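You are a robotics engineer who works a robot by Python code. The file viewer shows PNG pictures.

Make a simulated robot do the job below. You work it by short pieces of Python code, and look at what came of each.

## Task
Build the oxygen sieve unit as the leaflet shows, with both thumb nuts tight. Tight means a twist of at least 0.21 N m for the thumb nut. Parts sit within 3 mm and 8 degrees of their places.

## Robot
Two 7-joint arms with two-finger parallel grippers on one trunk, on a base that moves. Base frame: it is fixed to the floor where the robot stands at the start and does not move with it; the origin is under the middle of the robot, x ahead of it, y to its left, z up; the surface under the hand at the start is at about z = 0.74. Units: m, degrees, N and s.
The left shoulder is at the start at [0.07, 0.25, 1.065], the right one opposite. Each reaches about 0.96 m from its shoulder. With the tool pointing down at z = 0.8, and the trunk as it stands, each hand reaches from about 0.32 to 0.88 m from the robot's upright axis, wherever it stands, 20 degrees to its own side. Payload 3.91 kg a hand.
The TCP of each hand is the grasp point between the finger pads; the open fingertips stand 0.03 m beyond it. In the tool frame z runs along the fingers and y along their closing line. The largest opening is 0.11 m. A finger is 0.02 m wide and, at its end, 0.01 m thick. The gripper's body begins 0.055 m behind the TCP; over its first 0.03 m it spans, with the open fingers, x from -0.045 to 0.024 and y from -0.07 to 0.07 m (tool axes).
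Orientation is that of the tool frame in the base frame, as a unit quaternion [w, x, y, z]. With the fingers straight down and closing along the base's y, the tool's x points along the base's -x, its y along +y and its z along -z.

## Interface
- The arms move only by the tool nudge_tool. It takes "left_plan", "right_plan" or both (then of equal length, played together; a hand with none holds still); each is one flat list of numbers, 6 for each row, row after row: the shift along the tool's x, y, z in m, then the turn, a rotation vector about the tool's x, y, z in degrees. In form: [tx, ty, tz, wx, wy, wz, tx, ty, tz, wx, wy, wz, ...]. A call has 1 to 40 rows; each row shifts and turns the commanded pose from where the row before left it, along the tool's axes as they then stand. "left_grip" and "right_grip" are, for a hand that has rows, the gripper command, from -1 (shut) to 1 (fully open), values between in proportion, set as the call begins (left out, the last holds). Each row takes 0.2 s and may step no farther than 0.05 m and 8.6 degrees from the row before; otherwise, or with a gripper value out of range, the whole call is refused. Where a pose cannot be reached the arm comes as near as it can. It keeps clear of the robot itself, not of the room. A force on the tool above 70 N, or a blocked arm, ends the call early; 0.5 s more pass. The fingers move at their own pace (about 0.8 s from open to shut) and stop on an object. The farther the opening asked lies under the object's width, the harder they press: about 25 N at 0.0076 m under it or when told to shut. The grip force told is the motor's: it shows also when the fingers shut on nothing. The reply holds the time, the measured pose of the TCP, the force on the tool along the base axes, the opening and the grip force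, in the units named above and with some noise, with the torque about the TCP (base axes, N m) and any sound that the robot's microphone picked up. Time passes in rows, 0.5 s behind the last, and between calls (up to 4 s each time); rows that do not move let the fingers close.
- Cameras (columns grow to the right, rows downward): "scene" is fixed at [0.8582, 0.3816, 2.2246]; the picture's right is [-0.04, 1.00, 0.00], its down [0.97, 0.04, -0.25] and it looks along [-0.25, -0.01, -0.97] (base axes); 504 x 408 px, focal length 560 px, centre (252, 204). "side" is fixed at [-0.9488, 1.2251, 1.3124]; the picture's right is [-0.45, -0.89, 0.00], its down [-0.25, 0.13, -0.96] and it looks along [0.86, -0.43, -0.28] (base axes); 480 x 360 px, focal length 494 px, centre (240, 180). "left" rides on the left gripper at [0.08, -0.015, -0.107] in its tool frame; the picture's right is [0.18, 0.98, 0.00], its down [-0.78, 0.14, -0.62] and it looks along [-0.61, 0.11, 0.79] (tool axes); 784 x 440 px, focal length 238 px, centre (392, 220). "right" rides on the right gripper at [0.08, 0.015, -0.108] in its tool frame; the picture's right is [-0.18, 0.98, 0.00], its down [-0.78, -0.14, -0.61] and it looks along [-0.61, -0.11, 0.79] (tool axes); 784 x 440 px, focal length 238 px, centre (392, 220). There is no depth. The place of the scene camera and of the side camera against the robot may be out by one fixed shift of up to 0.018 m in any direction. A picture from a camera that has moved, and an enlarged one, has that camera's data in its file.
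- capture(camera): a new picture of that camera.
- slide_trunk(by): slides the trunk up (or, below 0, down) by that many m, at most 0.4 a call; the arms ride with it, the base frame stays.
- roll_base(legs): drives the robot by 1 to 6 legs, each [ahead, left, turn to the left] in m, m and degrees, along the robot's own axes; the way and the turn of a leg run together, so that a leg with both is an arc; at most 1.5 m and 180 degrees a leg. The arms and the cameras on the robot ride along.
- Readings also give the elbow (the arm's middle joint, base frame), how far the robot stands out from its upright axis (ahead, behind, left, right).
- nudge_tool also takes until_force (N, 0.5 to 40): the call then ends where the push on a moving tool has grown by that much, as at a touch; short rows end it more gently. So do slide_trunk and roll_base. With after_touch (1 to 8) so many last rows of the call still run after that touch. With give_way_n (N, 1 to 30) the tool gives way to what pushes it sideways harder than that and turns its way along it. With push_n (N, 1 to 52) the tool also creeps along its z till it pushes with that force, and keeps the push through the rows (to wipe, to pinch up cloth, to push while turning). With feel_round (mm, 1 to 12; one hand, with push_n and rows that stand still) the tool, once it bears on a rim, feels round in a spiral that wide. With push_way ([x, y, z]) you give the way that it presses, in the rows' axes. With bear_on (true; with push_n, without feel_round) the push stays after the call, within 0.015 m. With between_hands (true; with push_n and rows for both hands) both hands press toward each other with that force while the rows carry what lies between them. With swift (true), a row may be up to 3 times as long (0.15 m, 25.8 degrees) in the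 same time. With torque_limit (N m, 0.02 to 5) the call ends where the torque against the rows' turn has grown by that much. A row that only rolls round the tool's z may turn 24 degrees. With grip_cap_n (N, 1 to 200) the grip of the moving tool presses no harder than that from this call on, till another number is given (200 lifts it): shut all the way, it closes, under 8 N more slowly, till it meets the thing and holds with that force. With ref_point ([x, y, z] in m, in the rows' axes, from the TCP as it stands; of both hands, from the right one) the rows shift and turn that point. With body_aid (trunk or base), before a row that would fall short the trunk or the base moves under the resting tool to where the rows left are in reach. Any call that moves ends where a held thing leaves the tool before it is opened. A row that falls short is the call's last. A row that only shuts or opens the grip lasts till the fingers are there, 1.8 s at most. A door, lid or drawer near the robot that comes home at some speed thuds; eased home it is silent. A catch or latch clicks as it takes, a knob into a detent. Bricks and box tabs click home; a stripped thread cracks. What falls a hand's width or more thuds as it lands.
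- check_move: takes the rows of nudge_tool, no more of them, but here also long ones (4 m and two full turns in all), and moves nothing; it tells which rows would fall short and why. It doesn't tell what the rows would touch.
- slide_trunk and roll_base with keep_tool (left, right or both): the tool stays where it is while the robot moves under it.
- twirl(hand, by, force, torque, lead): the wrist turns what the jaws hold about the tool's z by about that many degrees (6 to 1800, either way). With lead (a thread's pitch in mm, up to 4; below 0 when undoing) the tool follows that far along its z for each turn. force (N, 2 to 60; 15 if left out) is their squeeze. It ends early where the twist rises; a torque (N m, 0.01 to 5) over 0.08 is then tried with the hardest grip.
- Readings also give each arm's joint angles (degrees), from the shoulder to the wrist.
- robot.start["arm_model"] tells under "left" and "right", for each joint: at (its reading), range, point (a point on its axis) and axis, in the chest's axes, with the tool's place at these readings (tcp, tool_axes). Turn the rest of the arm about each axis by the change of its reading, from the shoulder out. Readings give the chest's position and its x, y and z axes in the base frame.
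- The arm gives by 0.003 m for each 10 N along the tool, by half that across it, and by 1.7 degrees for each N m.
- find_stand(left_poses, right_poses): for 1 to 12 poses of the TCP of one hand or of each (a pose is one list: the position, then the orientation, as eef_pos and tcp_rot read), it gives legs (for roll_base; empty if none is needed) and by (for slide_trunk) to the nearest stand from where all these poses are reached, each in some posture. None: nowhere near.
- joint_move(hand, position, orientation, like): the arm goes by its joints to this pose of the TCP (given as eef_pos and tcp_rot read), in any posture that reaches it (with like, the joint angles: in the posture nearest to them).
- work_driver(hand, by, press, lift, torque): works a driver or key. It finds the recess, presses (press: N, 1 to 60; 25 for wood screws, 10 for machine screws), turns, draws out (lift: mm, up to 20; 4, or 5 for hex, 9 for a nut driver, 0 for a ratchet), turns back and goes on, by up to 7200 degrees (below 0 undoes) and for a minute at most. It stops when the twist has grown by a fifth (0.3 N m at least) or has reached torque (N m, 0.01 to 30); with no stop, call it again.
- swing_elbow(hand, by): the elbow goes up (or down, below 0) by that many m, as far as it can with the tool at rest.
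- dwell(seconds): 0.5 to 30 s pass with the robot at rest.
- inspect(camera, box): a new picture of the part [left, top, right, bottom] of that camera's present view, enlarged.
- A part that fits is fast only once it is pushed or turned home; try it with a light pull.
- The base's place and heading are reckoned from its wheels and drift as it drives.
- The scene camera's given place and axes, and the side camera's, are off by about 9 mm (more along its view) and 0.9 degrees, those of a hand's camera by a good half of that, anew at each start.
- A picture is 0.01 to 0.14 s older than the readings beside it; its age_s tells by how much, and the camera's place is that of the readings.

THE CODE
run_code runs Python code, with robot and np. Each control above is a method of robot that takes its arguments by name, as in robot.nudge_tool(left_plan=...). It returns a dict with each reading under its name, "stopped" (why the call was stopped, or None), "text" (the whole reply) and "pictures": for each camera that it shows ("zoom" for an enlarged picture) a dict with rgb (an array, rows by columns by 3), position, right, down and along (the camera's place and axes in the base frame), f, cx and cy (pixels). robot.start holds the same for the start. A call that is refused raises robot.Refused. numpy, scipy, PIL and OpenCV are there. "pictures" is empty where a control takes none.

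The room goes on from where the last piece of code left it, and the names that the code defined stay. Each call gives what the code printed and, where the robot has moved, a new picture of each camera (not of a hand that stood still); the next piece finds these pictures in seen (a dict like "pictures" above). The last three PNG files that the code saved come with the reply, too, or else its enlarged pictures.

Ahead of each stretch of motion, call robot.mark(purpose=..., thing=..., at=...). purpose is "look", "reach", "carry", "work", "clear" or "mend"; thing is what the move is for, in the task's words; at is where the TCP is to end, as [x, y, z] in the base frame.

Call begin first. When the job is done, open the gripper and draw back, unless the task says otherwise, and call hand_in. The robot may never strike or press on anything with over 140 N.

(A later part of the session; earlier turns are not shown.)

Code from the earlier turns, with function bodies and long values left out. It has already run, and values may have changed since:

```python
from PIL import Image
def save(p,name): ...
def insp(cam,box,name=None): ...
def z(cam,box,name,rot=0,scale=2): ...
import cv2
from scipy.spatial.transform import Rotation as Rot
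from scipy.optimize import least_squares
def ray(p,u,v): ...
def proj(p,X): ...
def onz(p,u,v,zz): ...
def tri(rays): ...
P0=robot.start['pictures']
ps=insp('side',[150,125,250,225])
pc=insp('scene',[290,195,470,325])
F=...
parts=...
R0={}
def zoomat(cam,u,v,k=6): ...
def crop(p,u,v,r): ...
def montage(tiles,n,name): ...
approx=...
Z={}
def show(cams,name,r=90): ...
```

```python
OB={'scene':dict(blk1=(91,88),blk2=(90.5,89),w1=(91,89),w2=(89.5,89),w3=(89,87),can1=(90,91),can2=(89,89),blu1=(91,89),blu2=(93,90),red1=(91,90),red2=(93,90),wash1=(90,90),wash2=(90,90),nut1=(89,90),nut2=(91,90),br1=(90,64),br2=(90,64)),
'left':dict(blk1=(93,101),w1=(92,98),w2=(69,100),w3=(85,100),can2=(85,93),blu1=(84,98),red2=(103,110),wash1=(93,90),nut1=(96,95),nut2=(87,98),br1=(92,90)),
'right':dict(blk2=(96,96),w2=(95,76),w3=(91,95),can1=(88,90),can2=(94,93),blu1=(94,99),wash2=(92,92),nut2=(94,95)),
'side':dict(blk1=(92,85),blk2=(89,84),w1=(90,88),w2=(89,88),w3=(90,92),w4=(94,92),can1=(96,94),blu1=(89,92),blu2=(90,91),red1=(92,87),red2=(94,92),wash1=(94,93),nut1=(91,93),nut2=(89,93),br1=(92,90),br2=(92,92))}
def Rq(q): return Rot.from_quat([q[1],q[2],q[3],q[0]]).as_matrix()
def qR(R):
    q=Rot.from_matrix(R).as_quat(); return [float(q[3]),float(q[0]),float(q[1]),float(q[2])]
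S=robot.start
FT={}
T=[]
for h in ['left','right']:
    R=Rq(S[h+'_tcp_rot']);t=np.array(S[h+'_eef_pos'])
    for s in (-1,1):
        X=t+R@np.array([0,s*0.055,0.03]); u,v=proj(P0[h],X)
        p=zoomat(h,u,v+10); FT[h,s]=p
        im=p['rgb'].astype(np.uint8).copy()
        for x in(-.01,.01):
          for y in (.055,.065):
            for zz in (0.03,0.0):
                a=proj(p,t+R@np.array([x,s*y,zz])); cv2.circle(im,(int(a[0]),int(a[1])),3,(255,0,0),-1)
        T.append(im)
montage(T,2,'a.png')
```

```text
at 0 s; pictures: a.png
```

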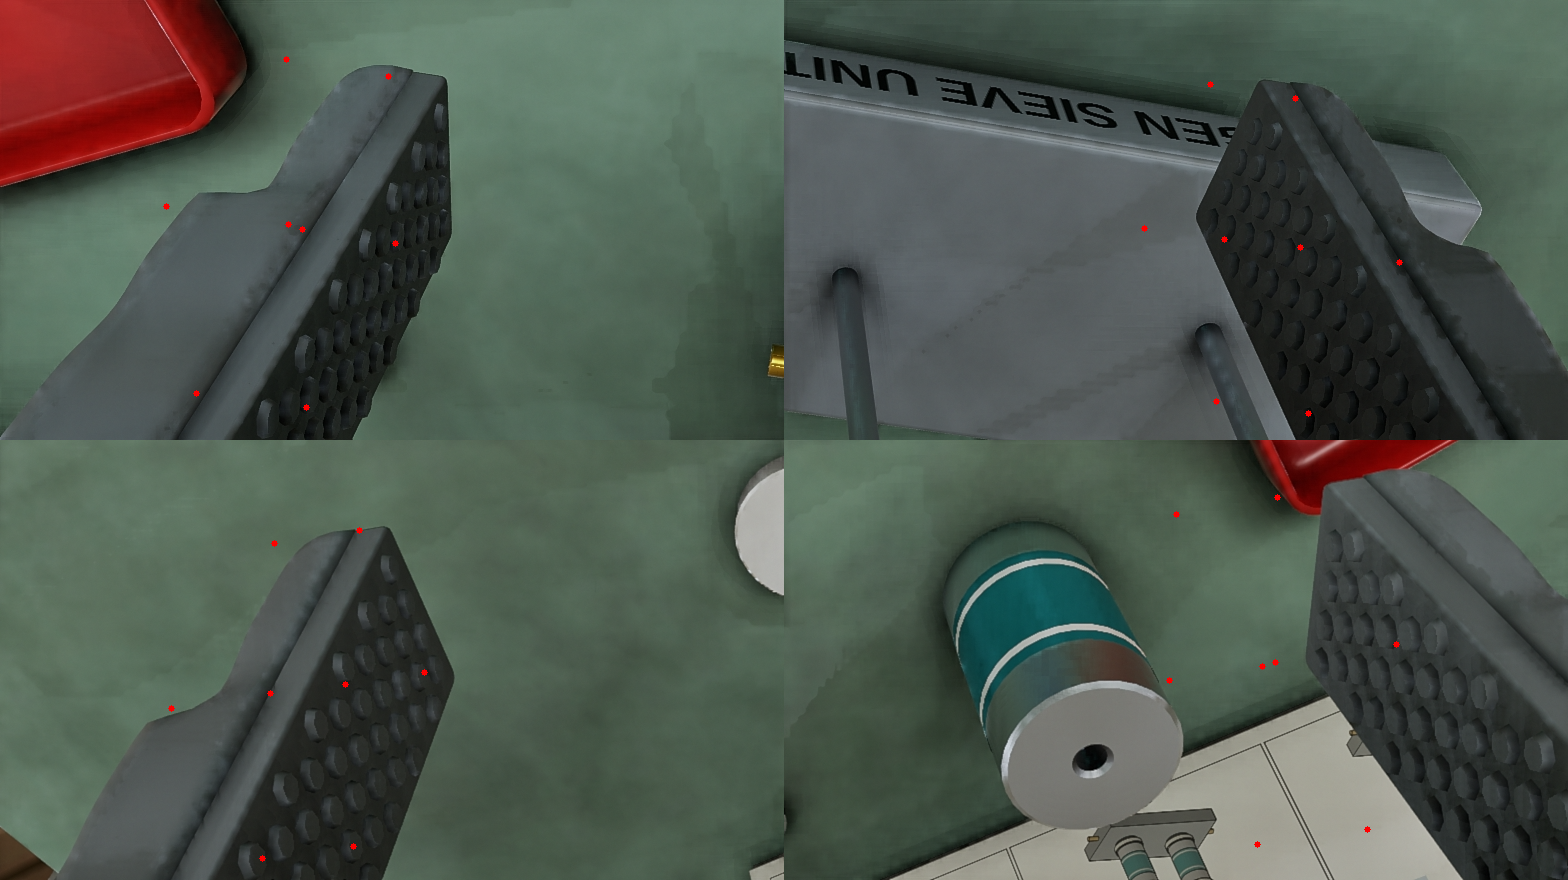

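```python
def meta(p): return {k:(np.array(p[k],float) if k in('position','right','down','along') else p[k]) for k in ('position','right','down','along','f','cx','cy')}
OBS=[]  # cam, meta, u,v, name or fixed world point, sigma(px of that picture)
for cam in OB:
    for k,(a,b) in OB[cam].items():
        p,u,v=Z[cam][k]; OBS.append((cam,meta(p),u+a-90+.5,v+b-90+.5,k,1.5))
for k,(a,b) in F.items():
    if k=='can': continue
    sg=1.2 if k[:3]=='tip' else 2.5
    OBS.append(('side',meta(ps),a[0]/2.4,a[1]/2.4,k,sg)); OBS.append(('scene',meta(pc),b[0]/2,b[1]/2,k,sg))
OBS.append(('left',meta(FT['left',1]),846-784,278,'footA',3)); OBS.append(('left',meta(FT['left',1]),1209-784,333,'footB',3))
fing={('left',-1):((447,76),(452,235)),('left',1):((478,80),(412,217)),('right',-1):((387,87),(455,238)),('right',1):((540,46),(522,222))}
for (h,s),(a,b) in fing.items():
    R=Rq(S[h+'_tcp_rot']);t=np.array(S[h+'_eef_pos'])
    OBS.append((h,meta(FT[h,s]),*a,t+R@np.array([.01,s*.055,.03]),8)); OBS.append((h,meta(FT[h,s]),*b,t+R@np.array([-.01,s*.055,.03]),8))
CAMS=['scene','side','left','right']
CAL={c:np.zeros(6) for c in CAMS}
def corr(cam,m,e=None):
    e=CAL[cam] if e is None else e
    B=np.stack([m['right'],m['down'],m['along']],1)
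    U,_,Vt=np.linalg.svd(B);B=U@Vt
    B2=B@Rot.from_rotvec(e[3:]).as_matrix()
    o=dict(m); o['position']=m['position']+B@e[:3]; o['right'],o['down'],o['along']=B2.T
    return o
PT={k:v.copy() for k,v in R0.items()}
for k,(a,b) in F.items():
    if k!='can': PT[k]=tri([ray(ps,a[0]/2.4,a[1]/2.4),ray(pc,b[0]/2,b[1]/2)])[0]
SAME=[('blk1','blk2'),('w2','w3'),('w2','w4'),('can1','can2'),('blu1','blu2'),('red1','red2'),('wash1','wash2'),('nut1','nut2'),('br1','br2'),('tipA','tipB'),('footA','footB'),('c1','c2'),('c1','c3'),('c1','c4'),('c1','footA')]
def BA(verbose=True):
    names=list(PT)
    x0=np.concatenate([CAL[c] for c in CAMS]+[PT[k] for k in names])
    def res(x):
        E={c:x[6*i:6*i+6] for i,c in enumerate(CAMS)}; Q={k:x[24+3*i:27+3*i] for i,k in enumerate(names)}
        r=[]
        for cam,m,u,v,k,sg in OBS:
            X=Q[k] if isinstance(k,str) else k
            r+=list((proj(corr(cam,m,E[cam]),X)-[u,v])/sg)
        for c in CAMS:
            r+=list(E[c][:3]/(0.012 if c in('scene','side') else 0.004))+list(E[c][3:]/np.radians(0.6 if c in('scene','side') else 0.4))
        for a,b in SAME: r.append((Q[a][2]-Q[b][2])/0.0004)
        for a in 'AB': r+=list((Q['tip'+a][:2]-Q['foot'+a][:2])/0.0004)
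        return np.array(r)
    s=least_squares(res,x0,x_scale=0.001,loss='soft_l1',f_scale=2)
    x=s.x
    for i,c in enumerate(CAMS): CAL[c]=x[6*i:6*i+6]
    for i,k in enumerate(names): PT[k]=x[24+3*i:27+3*i]
    sd=np.sqrt(np.diag(np.linalg.inv(s.jac.T@s.jac)))
    if verbose:
        for c in CAMS: print(c,CAL[c][:3]*1000,np.degrees(CAL[c][3:]))
        for i,k in enumerate(names): print(k,PT[k],(sd[24+3*i:27+3*i]*1000).round(1))
        r=res(x)[:2*len(OBS)].reshape(-1,2)
        print('rms',np.sqrt((r**2).mean()))
        for o,rr in zip(OBS,r):
            if np.abs(rr).max()>1.5: print(o[0],o[4],rr*o[5])
BA()
```

```text
scene [11.7602 15.0823 15.903 ] [-0.1294 -0.077   0.2861]
side [-5.7949  8.6817 -3.3505] [ 0.0622 -0.1993 -0.1855]
left [-4.6838  0.2967 -1.3778] [-0.2084 -0.4269  0.1565]
right [-9.4003 -0.8355 15.2312] [0.0577 0.4291 0.2595]
blk1 [0.4171 0.6149 0.7465] [1.  0.9 1.4]
blk2 [0.5984 0.3518 0.7464] [1.3 0.8 1.4]
w1 [0.3838 0.411  0.7542] [0.9 0.6 1.5]
w2 [0.3547 0.1886 0.7505] [1.  0.7 1.3]
w3 [ 0.6111 -0.0294  0.7505] [1.8 0.9 1.4]
w4 [0.2194 0.6314 0.7505] [2.8 1.8 1.4]
can1 [0.7259 0.6674 0.8485] [1.6 1.4 1.2]
can2 [0.6045 0.1168 0.8486] [1.4 0.7 1.1]
blu1 [0.495  0.0586 0.7506] [1.4 0.7 1.4]
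blu2 [0.763  0.4413 0.7505] [1.6 1.2 1.4]
red1 [0.1323 0.7359 0.7603] [1.5 1.4 1.4]
red2 [0.4487 0.8268 0.7603] [1.3 1.5 1.3]
wash1 [0.313  0.7163 0.7465] [1.1 1.1 1.4]
wash2 [0.6858 0.009  0.7465] [2.  1.  1.4]
nut1 [0.3787 0.7973 0.7532] [1.3 1.3 1.3]
nut2 [0.6715 0.4298 0.7532] [1.4 0.9 1.3]
br1 [0.5132 0.8605 0.7522] [1.5 1.6 1.4]
br2 [0.6231 0.8979 0.7522] [1.7 1.8 1.4]
tipA [0.5741 0.5799 0.9891] [1.4 1.1 1.3]
tipB [0.5758 0.6959 0.9891] [1.5 1.3 1.3]
footA [0.5741 0.5798 0.7742] [1.4 1.1 1.5]
footB [0.5758 0.6959 0.7742] [1.5 1.3 1.5]
c1 [0.5145 0.5197 0.7742] [2.4 2.  1.5]
c2 [0.5178 0.7567 0.7741] [2.6 2.1 1.5]
c3 [0.634  0.7553 0.7742] [2.6 2.2 1.5]
c4 [0.6308 0.5177 0.7741] [2.5 2.1 1.5]
rms 0.29104731058446986
at 0 s; pictures: none, as the robot has not moved
```

```python
sc=corr('scene',meta(P0['scene'])); sd_=corr('side',meta(P0['side']))
for n,(u,v,zz) in dict(tabNL=(390,68,.739),tabNR=(0,175,.739),tabFL=(474,288,.739),wall=(150,390,.739),leafBL=(224,254,.742),leafBR=(67,299,.742),redT1=(221,161,.77),redT2=(240,205,.77),redT3=(187,230,.77),redT4=(167,183,.77),bluT1=(239,147,.748),bluT2=(282,135,.748),bluT3=(295,178,.748),bluT4=(252,191,.748)).items():
    print(n,onz(sc,u,v,zz))
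lf=corr('left',meta(P0['left']))
print('leaf top R',tri([ray(sc,40,361),ray(lf,12,416)]))
print('leaf top L',onz(sc,237,303,0.95))
print('brown',onz(sd_,*(np.array([111.7,120])+np.array([761,541])/2.4/(480/226.7)*1),0.75), onz(sd_,270,231,0.7505))
AM=robot.start['arm_model']
def FK(h,q,allp=False):
    m=AM[h]; R=np.eye(3);t=np.zeros(3);pts=[];axs=[]
    for i in range(7):
        a=np.array(m['axis'][i]);a=a/np.linalg.norm(a);p=np.array(m['point'][i])
        pts.append(R@p+t);axs.append(R@a)
        Ri=Rot.from_rotvec(a*np.radians(q[i]-m['at'][i])).as_matrix()
        t=R@(p-Ri@p)+t;R=R@Ri
    T=R@np.array(m['tcp'])+t;Rt=R@np.array(m['tool_axes']).T
    return (T,Rt,np.array(pts),np.array(axs)) if allp else (T,Rt)
T,Rt,pts,axs=FK('left',AM['left']['at'],True)
print(T+S['chest position'],Rt,np.linalg.norm(pts[3]-pts[1]),np.linalg.norm(pts[5]-pts[3]))
print([m for m in dir(robot) if not m.startswith('_')])
```

```text
tabNL [0.0831 0.7553 0.739 ]
tabNR [ 0.446  -0.3168  0.739 ]
tabFL [0.703  0.9605 0.739 ]
wall [0.9881 0.1405 0.739 ]
leafBL [0.6401 0.3072 0.742 ]
leafBR [ 0.7731 -0.0922  0.742 ]
redT1 [0.3925 0.2877 0.77  ]
redT2 [0.5125 0.3443 0.77  ]
redT3 [0.5851 0.2091 0.77  ]
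redT4 [0.4597 0.1471 0.77  ]
bluT1 [0.3429 0.3334 0.748 ]
bluT2 [0.3032 0.4507 0.748 ]
bluT3 [0.4258 0.4892 0.748 ]
bluT4 [0.4669 0.3742 0.748 ]
leaf top R (array([ 0.9195, -0.0448,  1.0033]), [np.float64(0.001401804278460892), np.float64(0.0014018042784607772)])
leaf top L [0.7805 0.3539 0.95  ]
brown [0.2796 0.5399 0.75  ] [0.235  0.5356 0.7505]
[0.3937 0.5117 1.0074] [[-1.     -0.0005  0.0047]
 [-0.0005  1.      0.0028]
 [-0.0047  0.0028 -1.    ]] 0.4004517823658674 0.37055488122544006
['Refused', 'start']
at 0 s; pictures: none, as the robot has not moved
```

```python
def Rtool(az,tilt):
    # az: direction (deg) the fingers lean to / away from camera side; tilt>0: camera side low
    return (Rot.from_euler('z',az,degrees=True)*Rot.from_euler('y',180-tilt,degrees=True)).as_matrix()
def IK(h,T,R,q0,it=100):
    q=np.array(q0,float); rg=np.array(AM[h]['range'])
    for _ in range(it):
        t,Rc,pts,axs=FK(h,q,True)
        e=np.concatenate([T-t,0.2*Rot.from_matrix(R@Rc.T).as_rotvec()])
        if np.linalg.norm(e)<1e-4: break
        J=np.concatenate([np.cross(axs,t-pts).T,0.2*axs.T])
        dq=np.degrees(J.T@np.linalg.solve(J@J.T+1e-4*np.eye(6),e)); dq*=min(1,10/np.abs(dq).max())
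        q=np.clip(q+dq,rg[:,0],rg[:,1])
    return q,np.linalg.norm(e),pts
def path(T0,R0_,T1,R1,n):
    rv=Rot.from_matrix(R0_.T@R1).as_rotvec()
    return [(T0+(T1-T0)*s,R0_@Rot.from_rotvec(rv*s).as_matrix()) for s in np.linspace(0,1,n+1)[1:]]
chest=np.array([0.04,0.13,1.22])
def grip_pose(c,az,tilt,d=0.02):
    R=Rtool(az,tilt); return np.array(c)-R[:,2]*d,R
A=PT['tipA'];B=PT['tipB']
seq=[('blk1',PT['blk1'],0,42),('Btop',B+[0,0,.02],0,42),('Bfoot',PT['footB'],0,42),('Btop',B+[0,0,.02],0,42),('blk2',PT['blk2'],-20,42),('Atop',A+[0,0,.02],0,42),('Afoot',PT['footA'],0,42),('w1',PT['w1'],0,42),('Btop',B+[0,0,.02],0,42),('w4',PT['w4'],45,42),('Atop',A+[0,0,.02],0,42),('can1',PT['can1'],0,0),('Bcan',B+[0,0,.12],0,0),('can2',PT['can2'],0,0),('w2',PT['w2'],0,0),('w3',PT['w3'],0,0),('blu2',PT['blu2'],0,0),('red1',PT['red1'],45,0),('red2',PT['red2'],0,0),('br',(PT['br1']+PT['br2'])/2,18,0),('brplace',(A+B)/2,89,0),('wash2',PT['wash2'],0,0),('nut',B+[0,0,.02],0,0)]
q=np.array(AM['left']['at']);T,R=FK('left',q)
for n,c,az,ti in seq:
    T1,R1=grip_pose(c,az,ti);T1=T1-chest
    for t,r in path(T,R,T1,R1,15): q,e,pts=IK('left',t,r,q)
    T,R=T1,R1
    print(n,q.round(0),round(e,4),'elbow',(pts[3]+chest).round(2),'wrist',(pts[5]+chest).round(2))
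print(robot.check_move(left_plan=[0,0,0.1,0,-42,0])['text'])
```

```text
blk1 [-34.  22.  26. 118.  41. -51. -14.] 0.0 elbow [-0.09  0.54  0.91] wrist [0.28 0.61 0.9 ]
Btop [ -2.  51.  26. 113.  56. -80.   3.] 0.0 elbow [0.12 0.7  0.98] wrist [0.44 0.7  1.17]
Bfoot [-10.  36.  17.  97.  46. -55. -12.] 0.0 elbow [0.07 0.62 0.9 ] wrist [0.44 0.7  0.93]
Btop [ -2.  51.  26. 113.  55. -80.   3.] 0.0 elbow [0.12 0.7  0.98] wrist [0.44 0.7  1.17]
blk2 [ -1.  23. -16. 109.  21. -59.   2.] 0.0 elbow [0.12 0.53 0.85] wrist [0.47 0.4  0.9 ]
Atop [  5.  43.  16. 126.  43. -90.  14.] 0.0 elbow [0.15 0.66 0.94] wrist [0.43 0.58 1.17]
Afoot [-10.  30.   9. 109.  30. -59.   2.] 0.0 elbow [0.07 0.58 0.88] wrist [0.43 0.58 0.93]
w1 [-39.  10.   1. 134.   3. -53.   8.] 0.0 elbow [-0.13  0.45  0.9 ] wrist [0.24 0.41 0.91]
Btop [ -3.  52.  26. 113.  56. -80.   3.] 0.0 elbow [0.11 0.7  0.98] wrist [0.44 0.7  1.17]
w4 [-49. -10.  37. 132.  11. -45.  15.] 0.0 elbow [-0.18  0.32  0.95] wrist [0.12 0.53 0.91]
Atop [  7.  38.  17. 126.  41. -93.  10.] 0.0 elbow [0.16 0.63 0.92] wrist [0.43 0.58 1.17]
can1 [  47.   35.  -16.   55.   35. -100.   -9.] 0.0 elbow [0.36 0.6  1.01] wrist [0.73 0.67 1.06]
Bcan [  61.   70.  -37.   90.   80. -115.   13.] 0.0001 elbow [0.24 0.75 1.17] wrist [0.58 0.7  1.32]
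can2 [  53.   11.  -65.   87.   53. -102.   64.] 0.0 elbow [0.43 0.44 0.99] wrist [0.6  0.12 1.06]
w2 [  31.   28.  -77.  122.   37. -100.   83.] 0.0 elbow [0.3  0.55 0.91] wrist [0.35 0.19 0.96]
w3 [ 52. -11. -71.  56.  45. -88.  61.] 0.0 elbow [0.42 0.29 0.99] wrist [ 0.61 -0.03  0.96]
blu2 [ 56.  27. -60.  52.  59. -81.  19.] 0.0 elbow [0.41 0.55 1.03] wrist [0.76 0.44 0.96]
red1 [  8. 110. -92. 117.  43. -10.  91.] 0.0 elbow [0.09 0.76 1.34] wrist [0.13 0.74 0.97]
red2 [-66. 128. -16.  80.  -6.  25. 132.] 0.0108 elbow [0.33 0.7  1.3 ] wrist [0.45 0.83 0.98]
br [-66. 129.   0.  52.  -8.  43. 153.] 0.1907 elbow [0.34 0.69 1.31] wrist [0.6  0.88 1.11]
brplace [-50. 147. -35. 109.  55.  36. 172.] 0.1963 elbow [0.37 0.61 1.42] wrist [0.41 0.73 1.07]
wash2 [-66. 147.  13.  96.  43.   1. 172.] 0.5226 elbow [0.42 0.59 1.34] wrist [0.6  0.51 1.03]
nut [-36. 143. -13.  91. -28.  45. 166.] 0.0 elbow [0.31 0.62 1.47] wrist [0.58 0.7  1.22]
every row is in reach
at 0 s; pictures: scene, side
```

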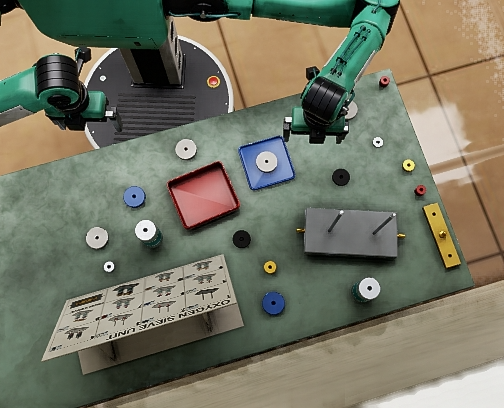

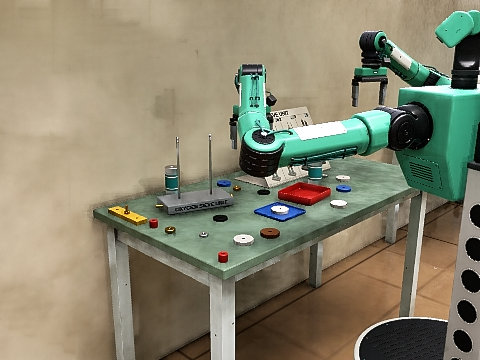

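```python
def overlay_box(im,p,t,R,lo,hi,col,sc=1):
    import itertools
    C=np.array(list(itertools.product(*zip(lo,hi))))
    U=proj(p,t+C@R.T)*sc
    for i in range(8):
        for j in range(i):
            if (C[i]!=C[j]).sum()==1: cv2.line(im,tuple(U[i].astype(int)),tuple(U[j].astype(int)),col,1)
out=[]
for cam,h,box in [('scene','right',[40,35,150,135]),('scene','left',[265,55,375,155]),('side','right',[335,25,425,115]),('side','left',[195,55,305,160])]:
    p=insp(cam,box); m=corr(cam,meta(p))
    im=cv2.resize(p['rgb'].astype(np.uint8),None,fx=1.6,fy=1.6,interpolation=cv2.INTER_CUBIC)
    R=Rq(S[h+'_tcp_rot']);t=np.array(S[h+'_eef_pos'])
    overlay_box(im,m,t,R,(-.045,-.07,-.085),(.024,.07,-.055),(255,0,0),1.6)
    for s in(-1,1): overlay_box(im,m,t,R,(-.01,s*.055,-.055),(.01,s*.065,.03),(255,255,0),1.6)
    c=np.array([.08,.015*(1 if h=='right' else -1),-.107]); 
    a=proj(m,t+R@c)*1.6; cv2.circle(im,tuple(a.astype(int)),4,(255,0,255),-1)
    a=proj(m,t+R@(c+CAL[h][:3]@np.array([[.18*(1 if h=='left' else -1),.98,0],[-.78,.14*(1 if h=='left' else -1),-.62],[-.61,.11*(1 if h=='left' else -1),.79]])))*1.6; cv2.circle(im,tuple(a.astype(int)),4,(0,255,255),-1)
    out.append(cv2.copyMakeBorder(im,0,660-im.shape[0],0,810-im.shape[1],0))
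montage(out,2,'a.png')
```

```text
at 0 s; pictures: a.png
```

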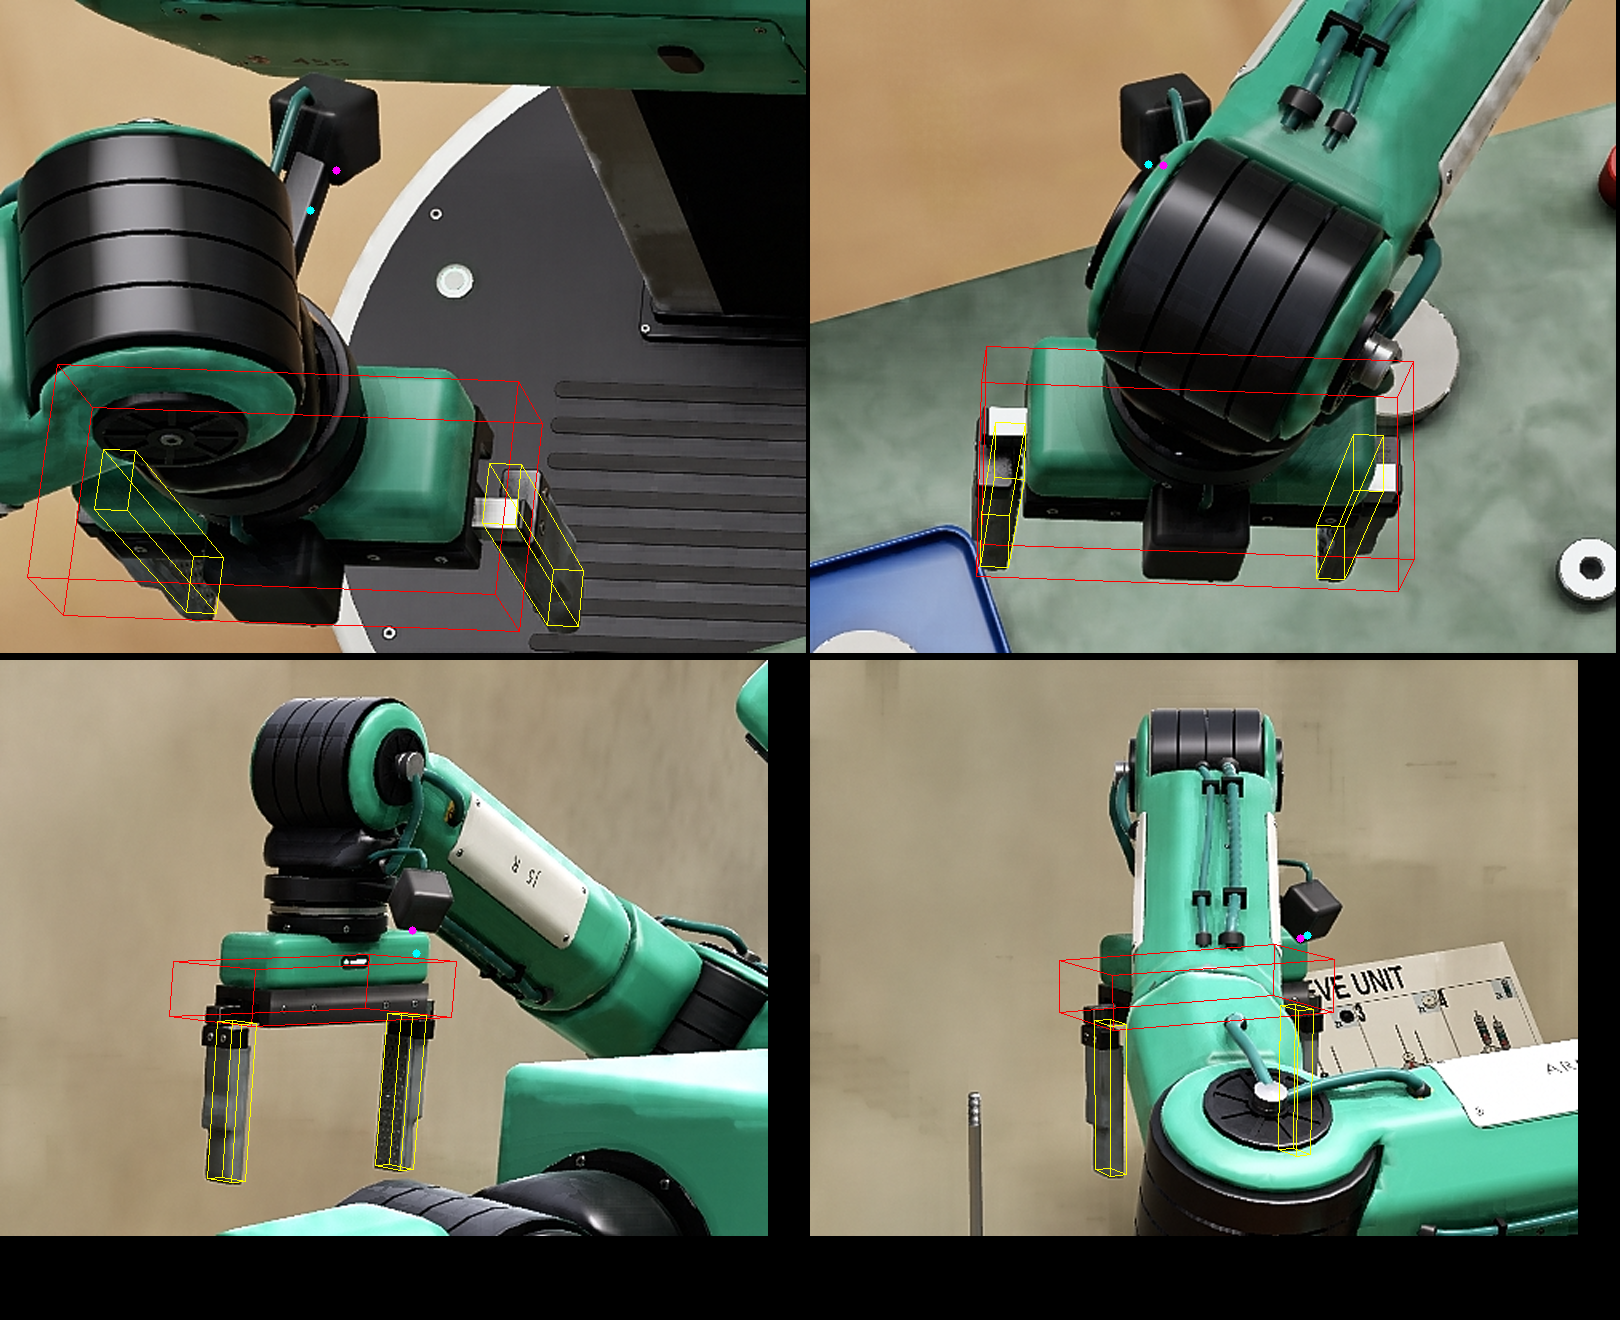

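```python
ST={'r':S}
def upd(r,show=True):
    ST['r']=r
    if show:
        print('t',r['time'],'stop:',r['stopped'],'pos',np.array(r['left_eef_pos']),'F',r['left_contact_force'],'M',r['left_ft_torque'],'w',r['left_width'],'gf',r['left_finger_force'])
        print('   q',r['left_joint angles'],'elb',r['left_elbow'],'chest',r['chest position'])
        ex=[l for l in r['text'].split('\n') if not l.split(':')[0] in r]
        if ex: print('   ',ex)
    return r
def pose(h='left',r=None):
    r=r or ST['r']; return np.array(r[h+'_eef_pos'],float),Rq(r[h+'_tcp_rot'])
robot.mark(purpose='reach',thing='black disc (take the stand at the table)',at=[0.44,0.64,1.19])
r=upd(robot.slide_trunk(by=0.185))
r=upd(robot.roll_base(legs=[[0.04,0.13,0]]))
print(r['text'])
```

```text
t 3.0 stop: None pos [0.3979 0.5134 1.1878] F [0.2, 0.2, -0.3] M [0.0, -0.04, 0.0] w 0.11 gf 0.1
   q [3.3, 84.4, 22.6, 117.1, 97.2, -115.6, 27.8] elb [0.0912, 0.65, 1.2151] chest [0.0045, 0.0025, 1.2475]
t 5.0 stop: None pos [0.4372 0.6437 1.188 ] F [0.2, 1.1, -0.3] M [-0.02, 0.0, -0.02] w 0.11 gf 0.2
   q [3.4, 84.5, 22.6, 117.2, 97.3, -115.6, 27.9] elb [0.1296, 0.7808, 1.2167] chest [0.0425, 0.1339, 1.2475]
time: 5.0
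left_eef_pos: [0.4372, 0.6437, 1.188]
left_tcp_rot: [-0.001, -0.002, 1.0, -0.001]
left_contact_force: [0.2, 1.1, -0.3]
left_ft_torque: [-0.02, 0.0, -0.02]
left_width: 0.11
left_finger_force: 0.2
left_joint angles: [3.4, 84.5, 22.6, 117.2, 97.3, -115.6, 27.9]
left_elbow: [0.1296, 0.7808, 1.2167]
right_eef_pos: [0.4634, 0.1593, 1.2869]
right_tcp_rot: [-0.001, 0.0, 1.0, 0.0]
right_contact_force: [0.5, 0.9, -0.5]
right_ft_torque: [0.01, 0.0, 0.02]
right_width: 0.1099
right_finger_force: 0.0
right_joint angles: [98.6, 10.5, -62.7, 105.1, -73.0, 115.1, -79.5]
right_elbow: [0.5002, -0.1728, 1.3152]
trunk travel left (down, up): [-0.683, 0.257]
robot x, y, heading: [0.0358, 0.1328, 0.2]
stands out: [0.533, 0.29, 0.724, 0.374]
chest position: [0.0425, 0.1339, 1.2475]
chest axes: [[1.0, 0.0003, -0.0029], [-0.0003, 1.0, -0.0014], [0.0029, 0.0014, 1.0]]
at 5 s; pictures: scene, right, left, side
```

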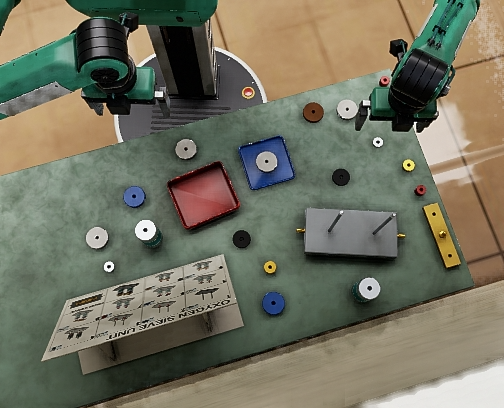

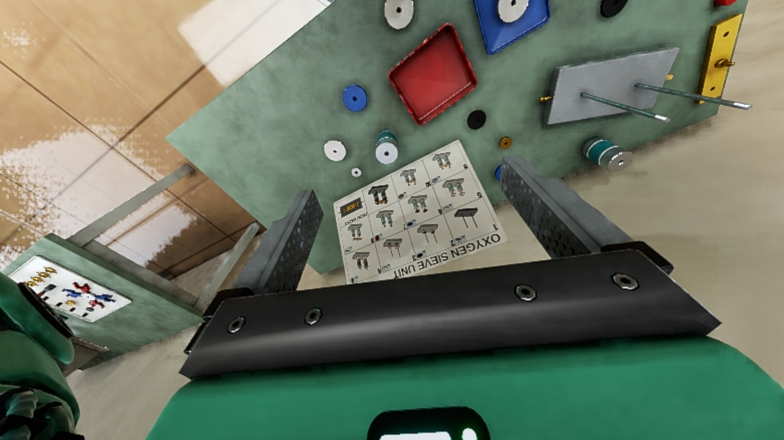

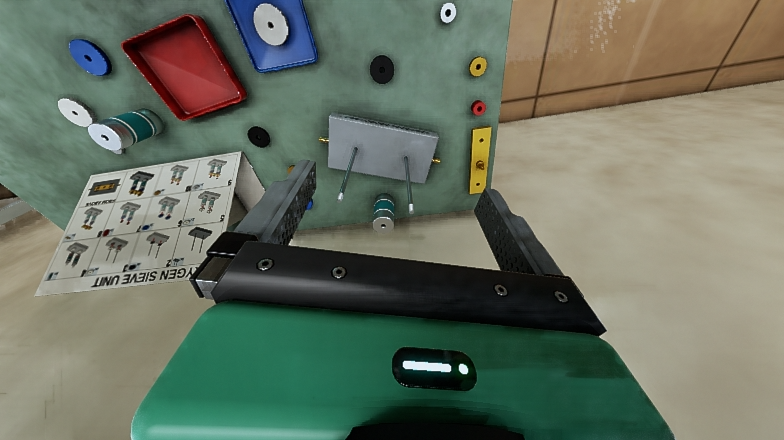

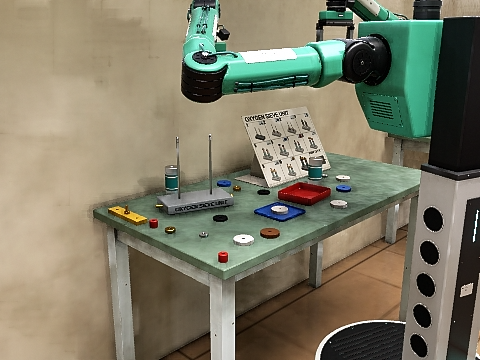

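```python
CUR={}
def zoomX(cam,X,k=6):
    p=robot.capture(camera=cam)['pictures'][cam] if cam not in CUR else CUR[cam]
    CUR[cam]=p
    u,v=proj(corr(cam,meta(p)),X)
    H,W=p['rgb'].shape[:2]
    if not(2<u<W-2 and 2<v<H-2): return None
    zp=zoomat(cam,u,v,k); uu,vv=proj(corr(cam,meta(zp)),X)
    return zp,uu,vv
LAST=[]
def peek(items,name='a.png',r=50,up=2,n=6,k=6):
    T=[];LAST.clear();CUR.clear()
    for cam,key in items:
        X=PT[key] if isinstance(key,str) else key
        o=zoomX(cam,X,k)
        if o is None: continue
        zp,u,v=o
        M=np.float32([[up,0,up*(r-u+.5)-.5],[0,up,up*(r-v+.5)-.5]])
        t=cv2.warpAffine(zp['rgb'].astype(np.uint8),M,(2*r*up,2*r*up),flags=cv2.INTER_CUBIC)
        t=(255*(t/255.)**0.7).astype(np.uint8)
        c=r*up
        cv2.putText(t,'%d %s %s'%(len(LAST),cam[:2],key if isinstance(key,str) else ''),(2,14),0,0.5,(255,0,255),1)
        cv2.drawMarker(t,(c,c),(255,0,0),cv2.MARKER_CROSS,9,1)
        T.append(t);LAST.append((cam,meta(zp),u,v,key,up))
    montage(T,min(n,len(T)),name)
def addobs(d,sg=1.2):
    for i,(a,b) in d.items():
        cam,m,u,v,key,up=LAST[i]; OBS.append((cam,m,u+a/up,v+b/up,key,sg))
NOLD=len(OBS)
peek([('left',k) for k in ['tipA','tipB','footA','footB','blk1','blk2','w1','w3','can1','can2','blu1','red2','wash1','nut1','br1','br2']]+[('right',k) for k in ['tipA','tipB','w1','w2','w3','can1','can2','blu1','blk2','nut2','wash2','br1']]+[('scene','w4'),('side','can2')])
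```

```text
at 5 s; pictures: a.png
```

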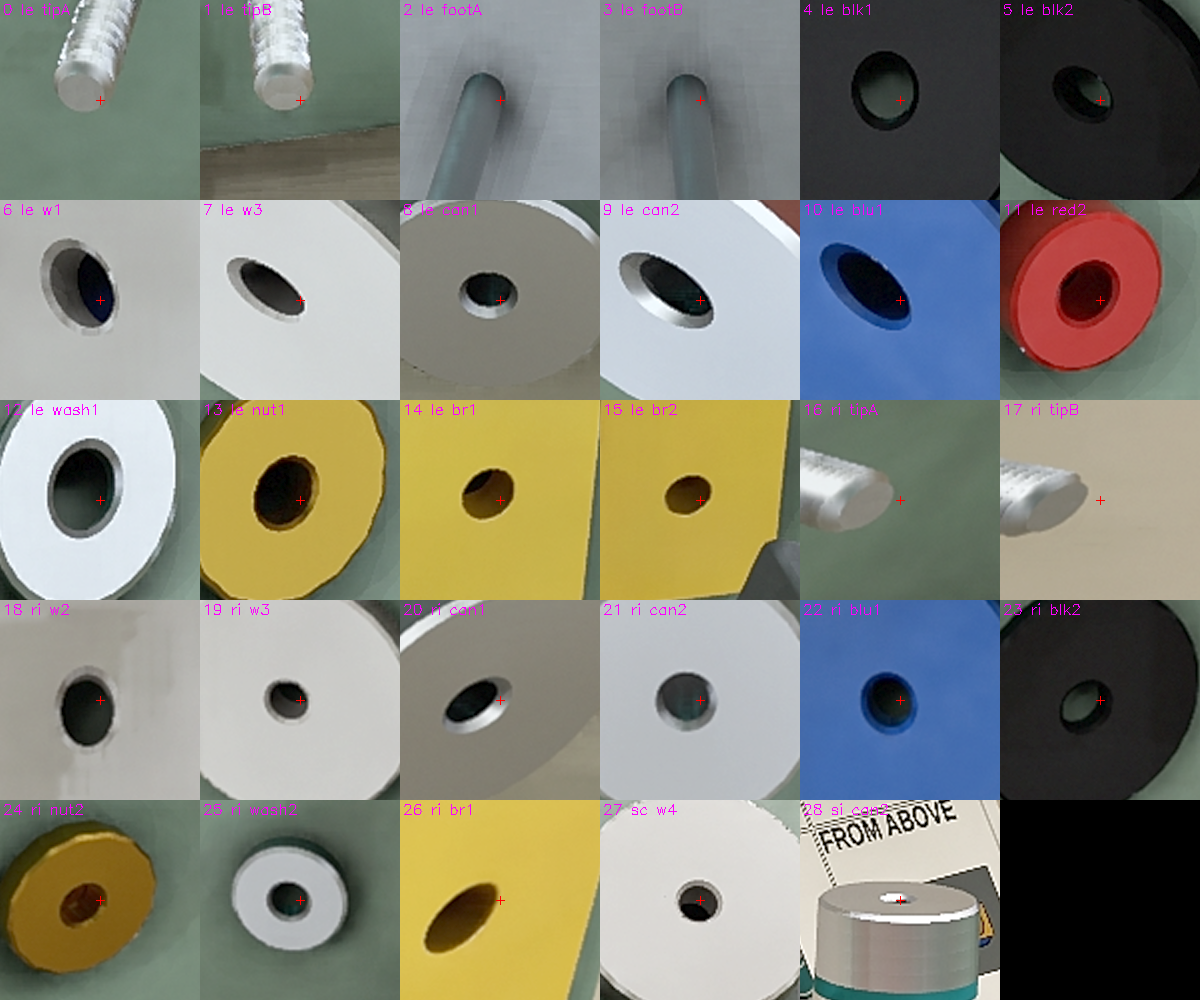

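```python
addobs({0:(-18,-6),1:(-17,-5),4:(-15,-10),5:(-17,-6),6:(-21,-13),7:(-33,-10),8:(-11,-5),9:(-33,-10),10:(-34,-14),11:(-13,-8),12:(-15,-12),13:(-13,-7),14:(-12,-6),15:(-12,-5),16:(-35,6),17:(-43,6),18:(-14,9),19:(-13,2),20:(-23,4),21:(-14,1),22:(-12,4),23:(-14,6),24:(-17,5),25:(-11,2),26:(-39,18),27:(-1,2),28:(-3,-2)},1.5)
addobs({2:(-16,-8),3:(-14,-7)},2.5)
ODO=np.zeros(3)
def BA(verbose=True):
    global ODO
    names=list(PT)
    x0=np.concatenate([CAL[c] for c in CAMS]+[PT[k] for k in names]+[ODO])
    def res(x):
        E={c:x[6*i:6*i+6] for i,c in enumerate(CAMS)}; Q={k:x[24+3*i:27+3*i] for i,k in enumerate(names)}
        od=x[-3:];Ro=Rot.from_euler('z',od[2]).as_matrix()
        r=[]
        for j,(cam,m,u,v,k,sg) in enumerate(OBS):
            X=Q[k] if isinstance(k,str) else k
            if j<NOLD and cam in('left','right') and isinstance(k,str): X=Ro@X+[od[0],od[1],0]
            r+=list((proj(corr(cam,m,E[cam]),X)-[u,v])/sg)
        for c in CAMS:
            r+=list(E[c][:3]/(0.012 if c in('scene','side') else 0.005))+list(E[c][3:]/np.radians(0.6 if c in('scene','side') else 0.4))
        for a,b in SAME:
            if a in Q and b in Q: r.append((Q[a][2]-Q[b][2])/0.0004)
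        for a in 'AB': r+=list((Q['tip'+a][:2]-Q['foot'+a][:2])/0.0004)
        r+=list(od/[.005,.005,.005])
        return np.array(r)
    s=least_squares(res,x0,x_scale=0.001,loss='soft_l1',f_scale=2)
    x=s.x;ODO=x[-3:]
    for i,c in enumerate(CAMS): CAL[c]=x[6*i:6*i+6]
    for i,k in enumerate(names): PT[k]=x[24+3*i:27+3*i]
    sd=np.sqrt(np.diag(np.linalg.inv(s.jac.T@s.jac)))
    if verbose:
        print('odo',ODO)
        for c in CAMS: print(c,CAL[c][:3]*1000,np.degrees(CAL[c][3:]))
        for i,k in enumerate(names): print(k,PT[k],(sd[24+3*i:27+3*i]*1000).round(1))
        r=res(x)[:2*len(OBS)].reshape(-1,2)
        print('rms',np.sqrt((r**2).mean()))
        for o,rr in zip(OBS,r):
            if np.abs(rr).max()>1.5: print(o[0],o[4],rr*o[5])
BA()
z('left',[325,170,425,226],'a.png',0,1.5)
z('side',[170,130,220,168],'b.png',0,2)
z('right',[640,90,770,130],'c.png',0,1.5)
```

```text
odo [0.0014 0.0022 0.0009]
scene [ 7.1784 14.2884 16.6741] [-0.1229  0.0242  0.5589]
side [-11.5862   8.7579  -3.3503] [ 0.0502  0.0661 -0.0702]
left [-4.6134 -0.4763 -1.0059] [-0.3795 -0.4664  0.3916]
right [-9.3913  0.1194 15.1204] [0.3621 0.3802 0.4357]
blk1 [0.4173 0.6132 0.7459] [0.9 0.6 1.1]
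blk2 [0.5973 0.3495 0.7459] [1.  0.6 1.1]
w1 [0.383  0.4093 0.7535] [0.9 0.6 1.2]
w2 [0.3527 0.1875 0.7498] [1.  0.6 0.9]
w3 [ 0.608  -0.032   0.7497] [1.3 0.9 1. ]
w4 [0.22   0.6306 0.7498] [1.2 0.9 1. ]
can1 [0.7262 0.6645 0.8483] [1.  0.8 1. ]
can2 [0.602  0.1141 0.8482] [1.  0.7 1. ]
blu1 [0.4924 0.0565 0.7497] [1.1 0.7 1. ]
blu2 [0.7623 0.438  0.7497] [1.1 0.9 1.1]
red1 [0.1329 0.7358 0.7598] [1.4 1.  1.1]
red2 [0.4499 0.8252 0.7599] [1.1 0.7 1.1]
wash1 [0.3136 0.7152 0.7456] [1.  0.7 1.1]
wash2 [0.6828 0.0062 0.7456] [1.3 0.9 1.1]
nut1 [0.3798 0.796  0.7528] [1.  0.7 1.1]
nut2 [0.6705 0.4268 0.7529] [1.  0.7 1.1]
br1 [0.5147 0.8586 0.7519] [1.1 0.7 1.2]
br2 [0.6247 0.8955 0.7519] [1.2 0.8 1.2]
tipA [0.5744 0.5773 0.9882] [0.8 0.5 0.9]
tipB [0.5767 0.6935 0.9882] [0.8 0.6 1. ]
footA [0.5744 0.5773 0.7736] [0.8 0.6 1.3]
footB [0.5767 0.6935 0.7736] [0.9 0.7 1.3]
c1 [0.5142 0.5176 0.7736] [2.4 1.9 1.3]
c2 [0.5186 0.7547 0.7736] [2.5 1.8 1.4]
c3 [0.6348 0.7527 0.7736] [2.4 1.8 1.4]
c4 [0.6305 0.5151 0.7736] [2.3 1.9 1.4]
rms 0.4064686031728968
side nut2 [-0.1641 -2.5711]
at 5 s; pictures: a.png, b.png, c.png
```

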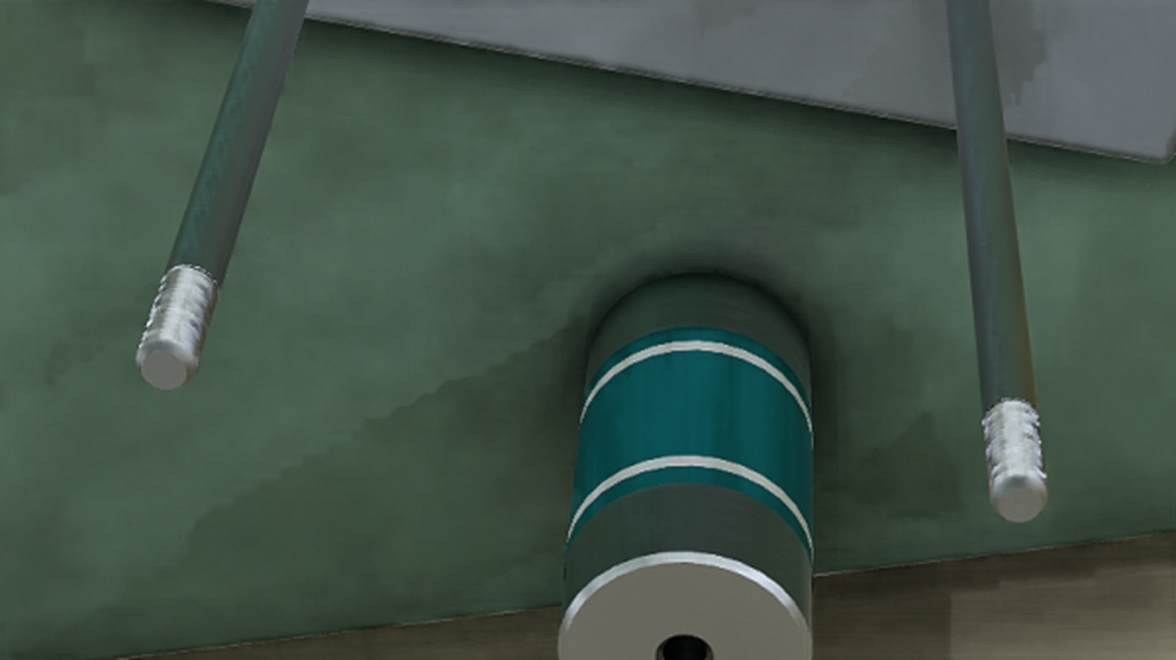

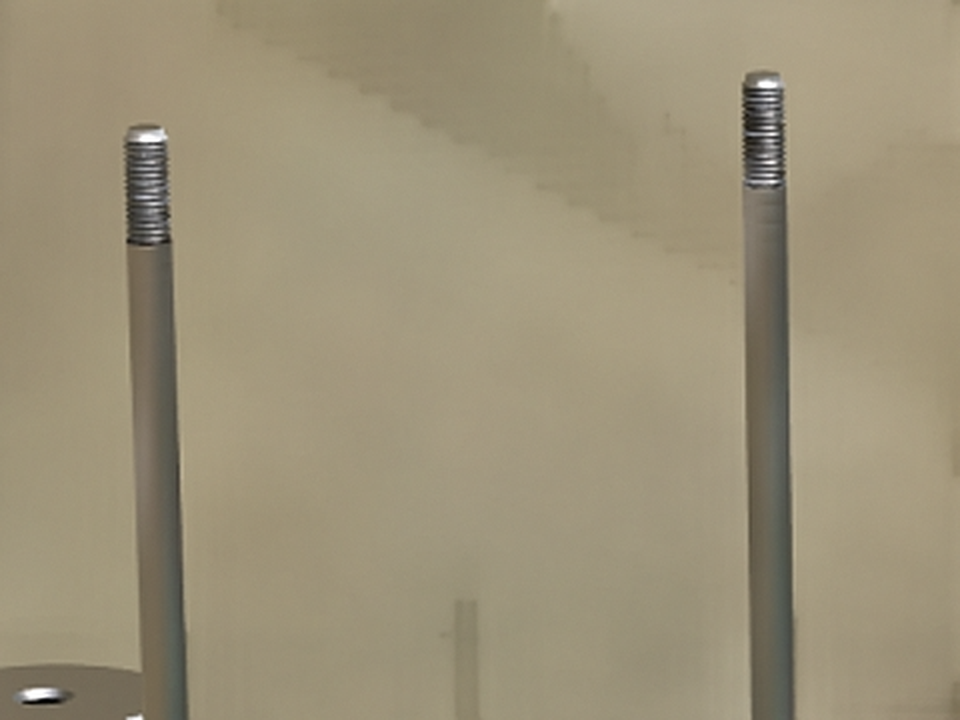

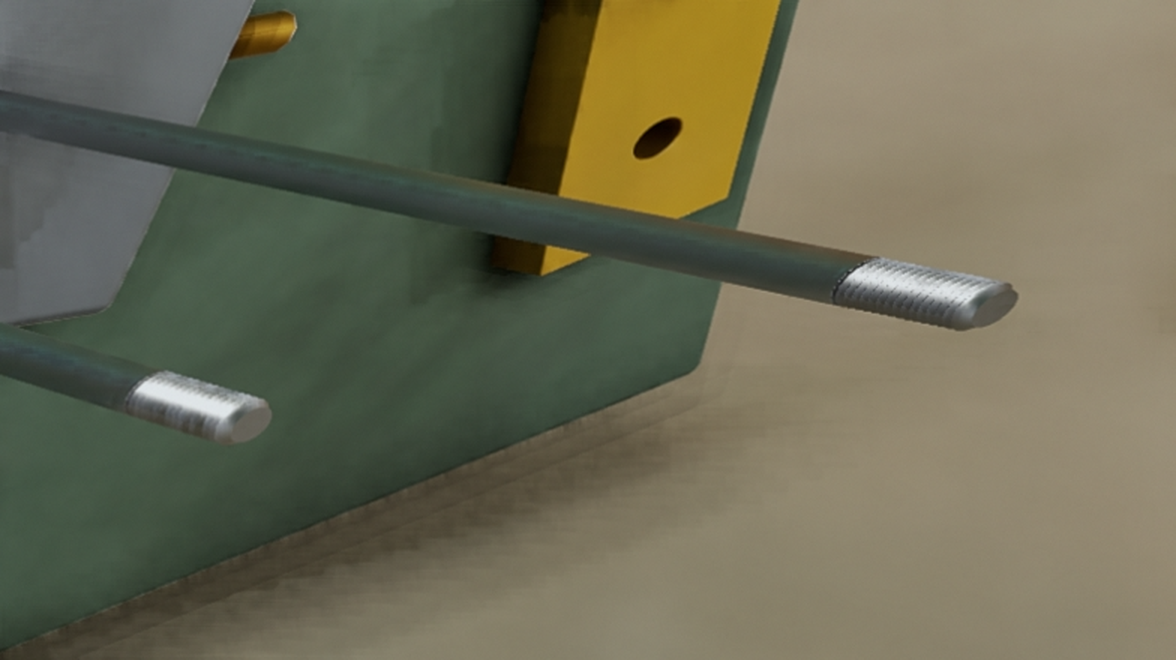

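```python
def circ(c,r,n=72,R=np.eye(3)):
    a=np.linspace(0,2*np.pi,n,endpoint=False); return np.array(c)+np.stack([r*np.cos(a),r*np.sin(a),0*a],1)@R.T
def draw(im,m,X,col,up=1,off=(0,0),dots=True):
    U=(proj(m,X)-off)*up
    for u in U: cv2.circle(im,(int(round((u[0]-.5)*8)),int(round((u[1]-.5)*8))),8,col,-1,cv2.LINE_AA,3)
DIM={'blk':(.024,.008),'w':(.028,.012),'can':(.026,.110),'blu':(.029,.012),'red':(.0125,.022),'wash':(.014,.008),'nut':(.016,.010)}
def kind(k): return k.rstrip('0123456789')
T=[];CUR.clear()
for cam,k in [('side',k) for k in ['blk1','w4','blu2','red1','wash1','nut1','can2','br1']]+[('scene',k) for k in ['blk1','w4','blu2','red1','wash1','nut1','can2','br1']]:
    zp,u,v=zoomX(cam,PT[k]); m=corr(cam,meta(zp)); r=70;up=2.6
    u0,v0=int(u)-r,int(v)-r+(15 if cam=='side' else 0)
    t=cv2.resize(crop(zp,u0+r,v0+r,r),None,fx=up,fy=up,interpolation=cv2.INTER_CUBIC); t=(255*(t/255.)**0.7).astype(np.uint8)
    if k!='br1':
        rr,h=DIM[kind(k)]
        draw(t,m,circ(PT[k],rr,48),(255,0,0),up,(u0,v0)); draw(t,m,circ(PT[k]-[0,0,h],rr,48),(255,0,255),up,(u0,v0))
    draw(t,m,circ(PT[k],.0045,12),(0,255,0),up,(u0,v0))
    T.append(t)
montage(T,4,'a.png')
```

```text
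at 5 s; pictures: a.png
```

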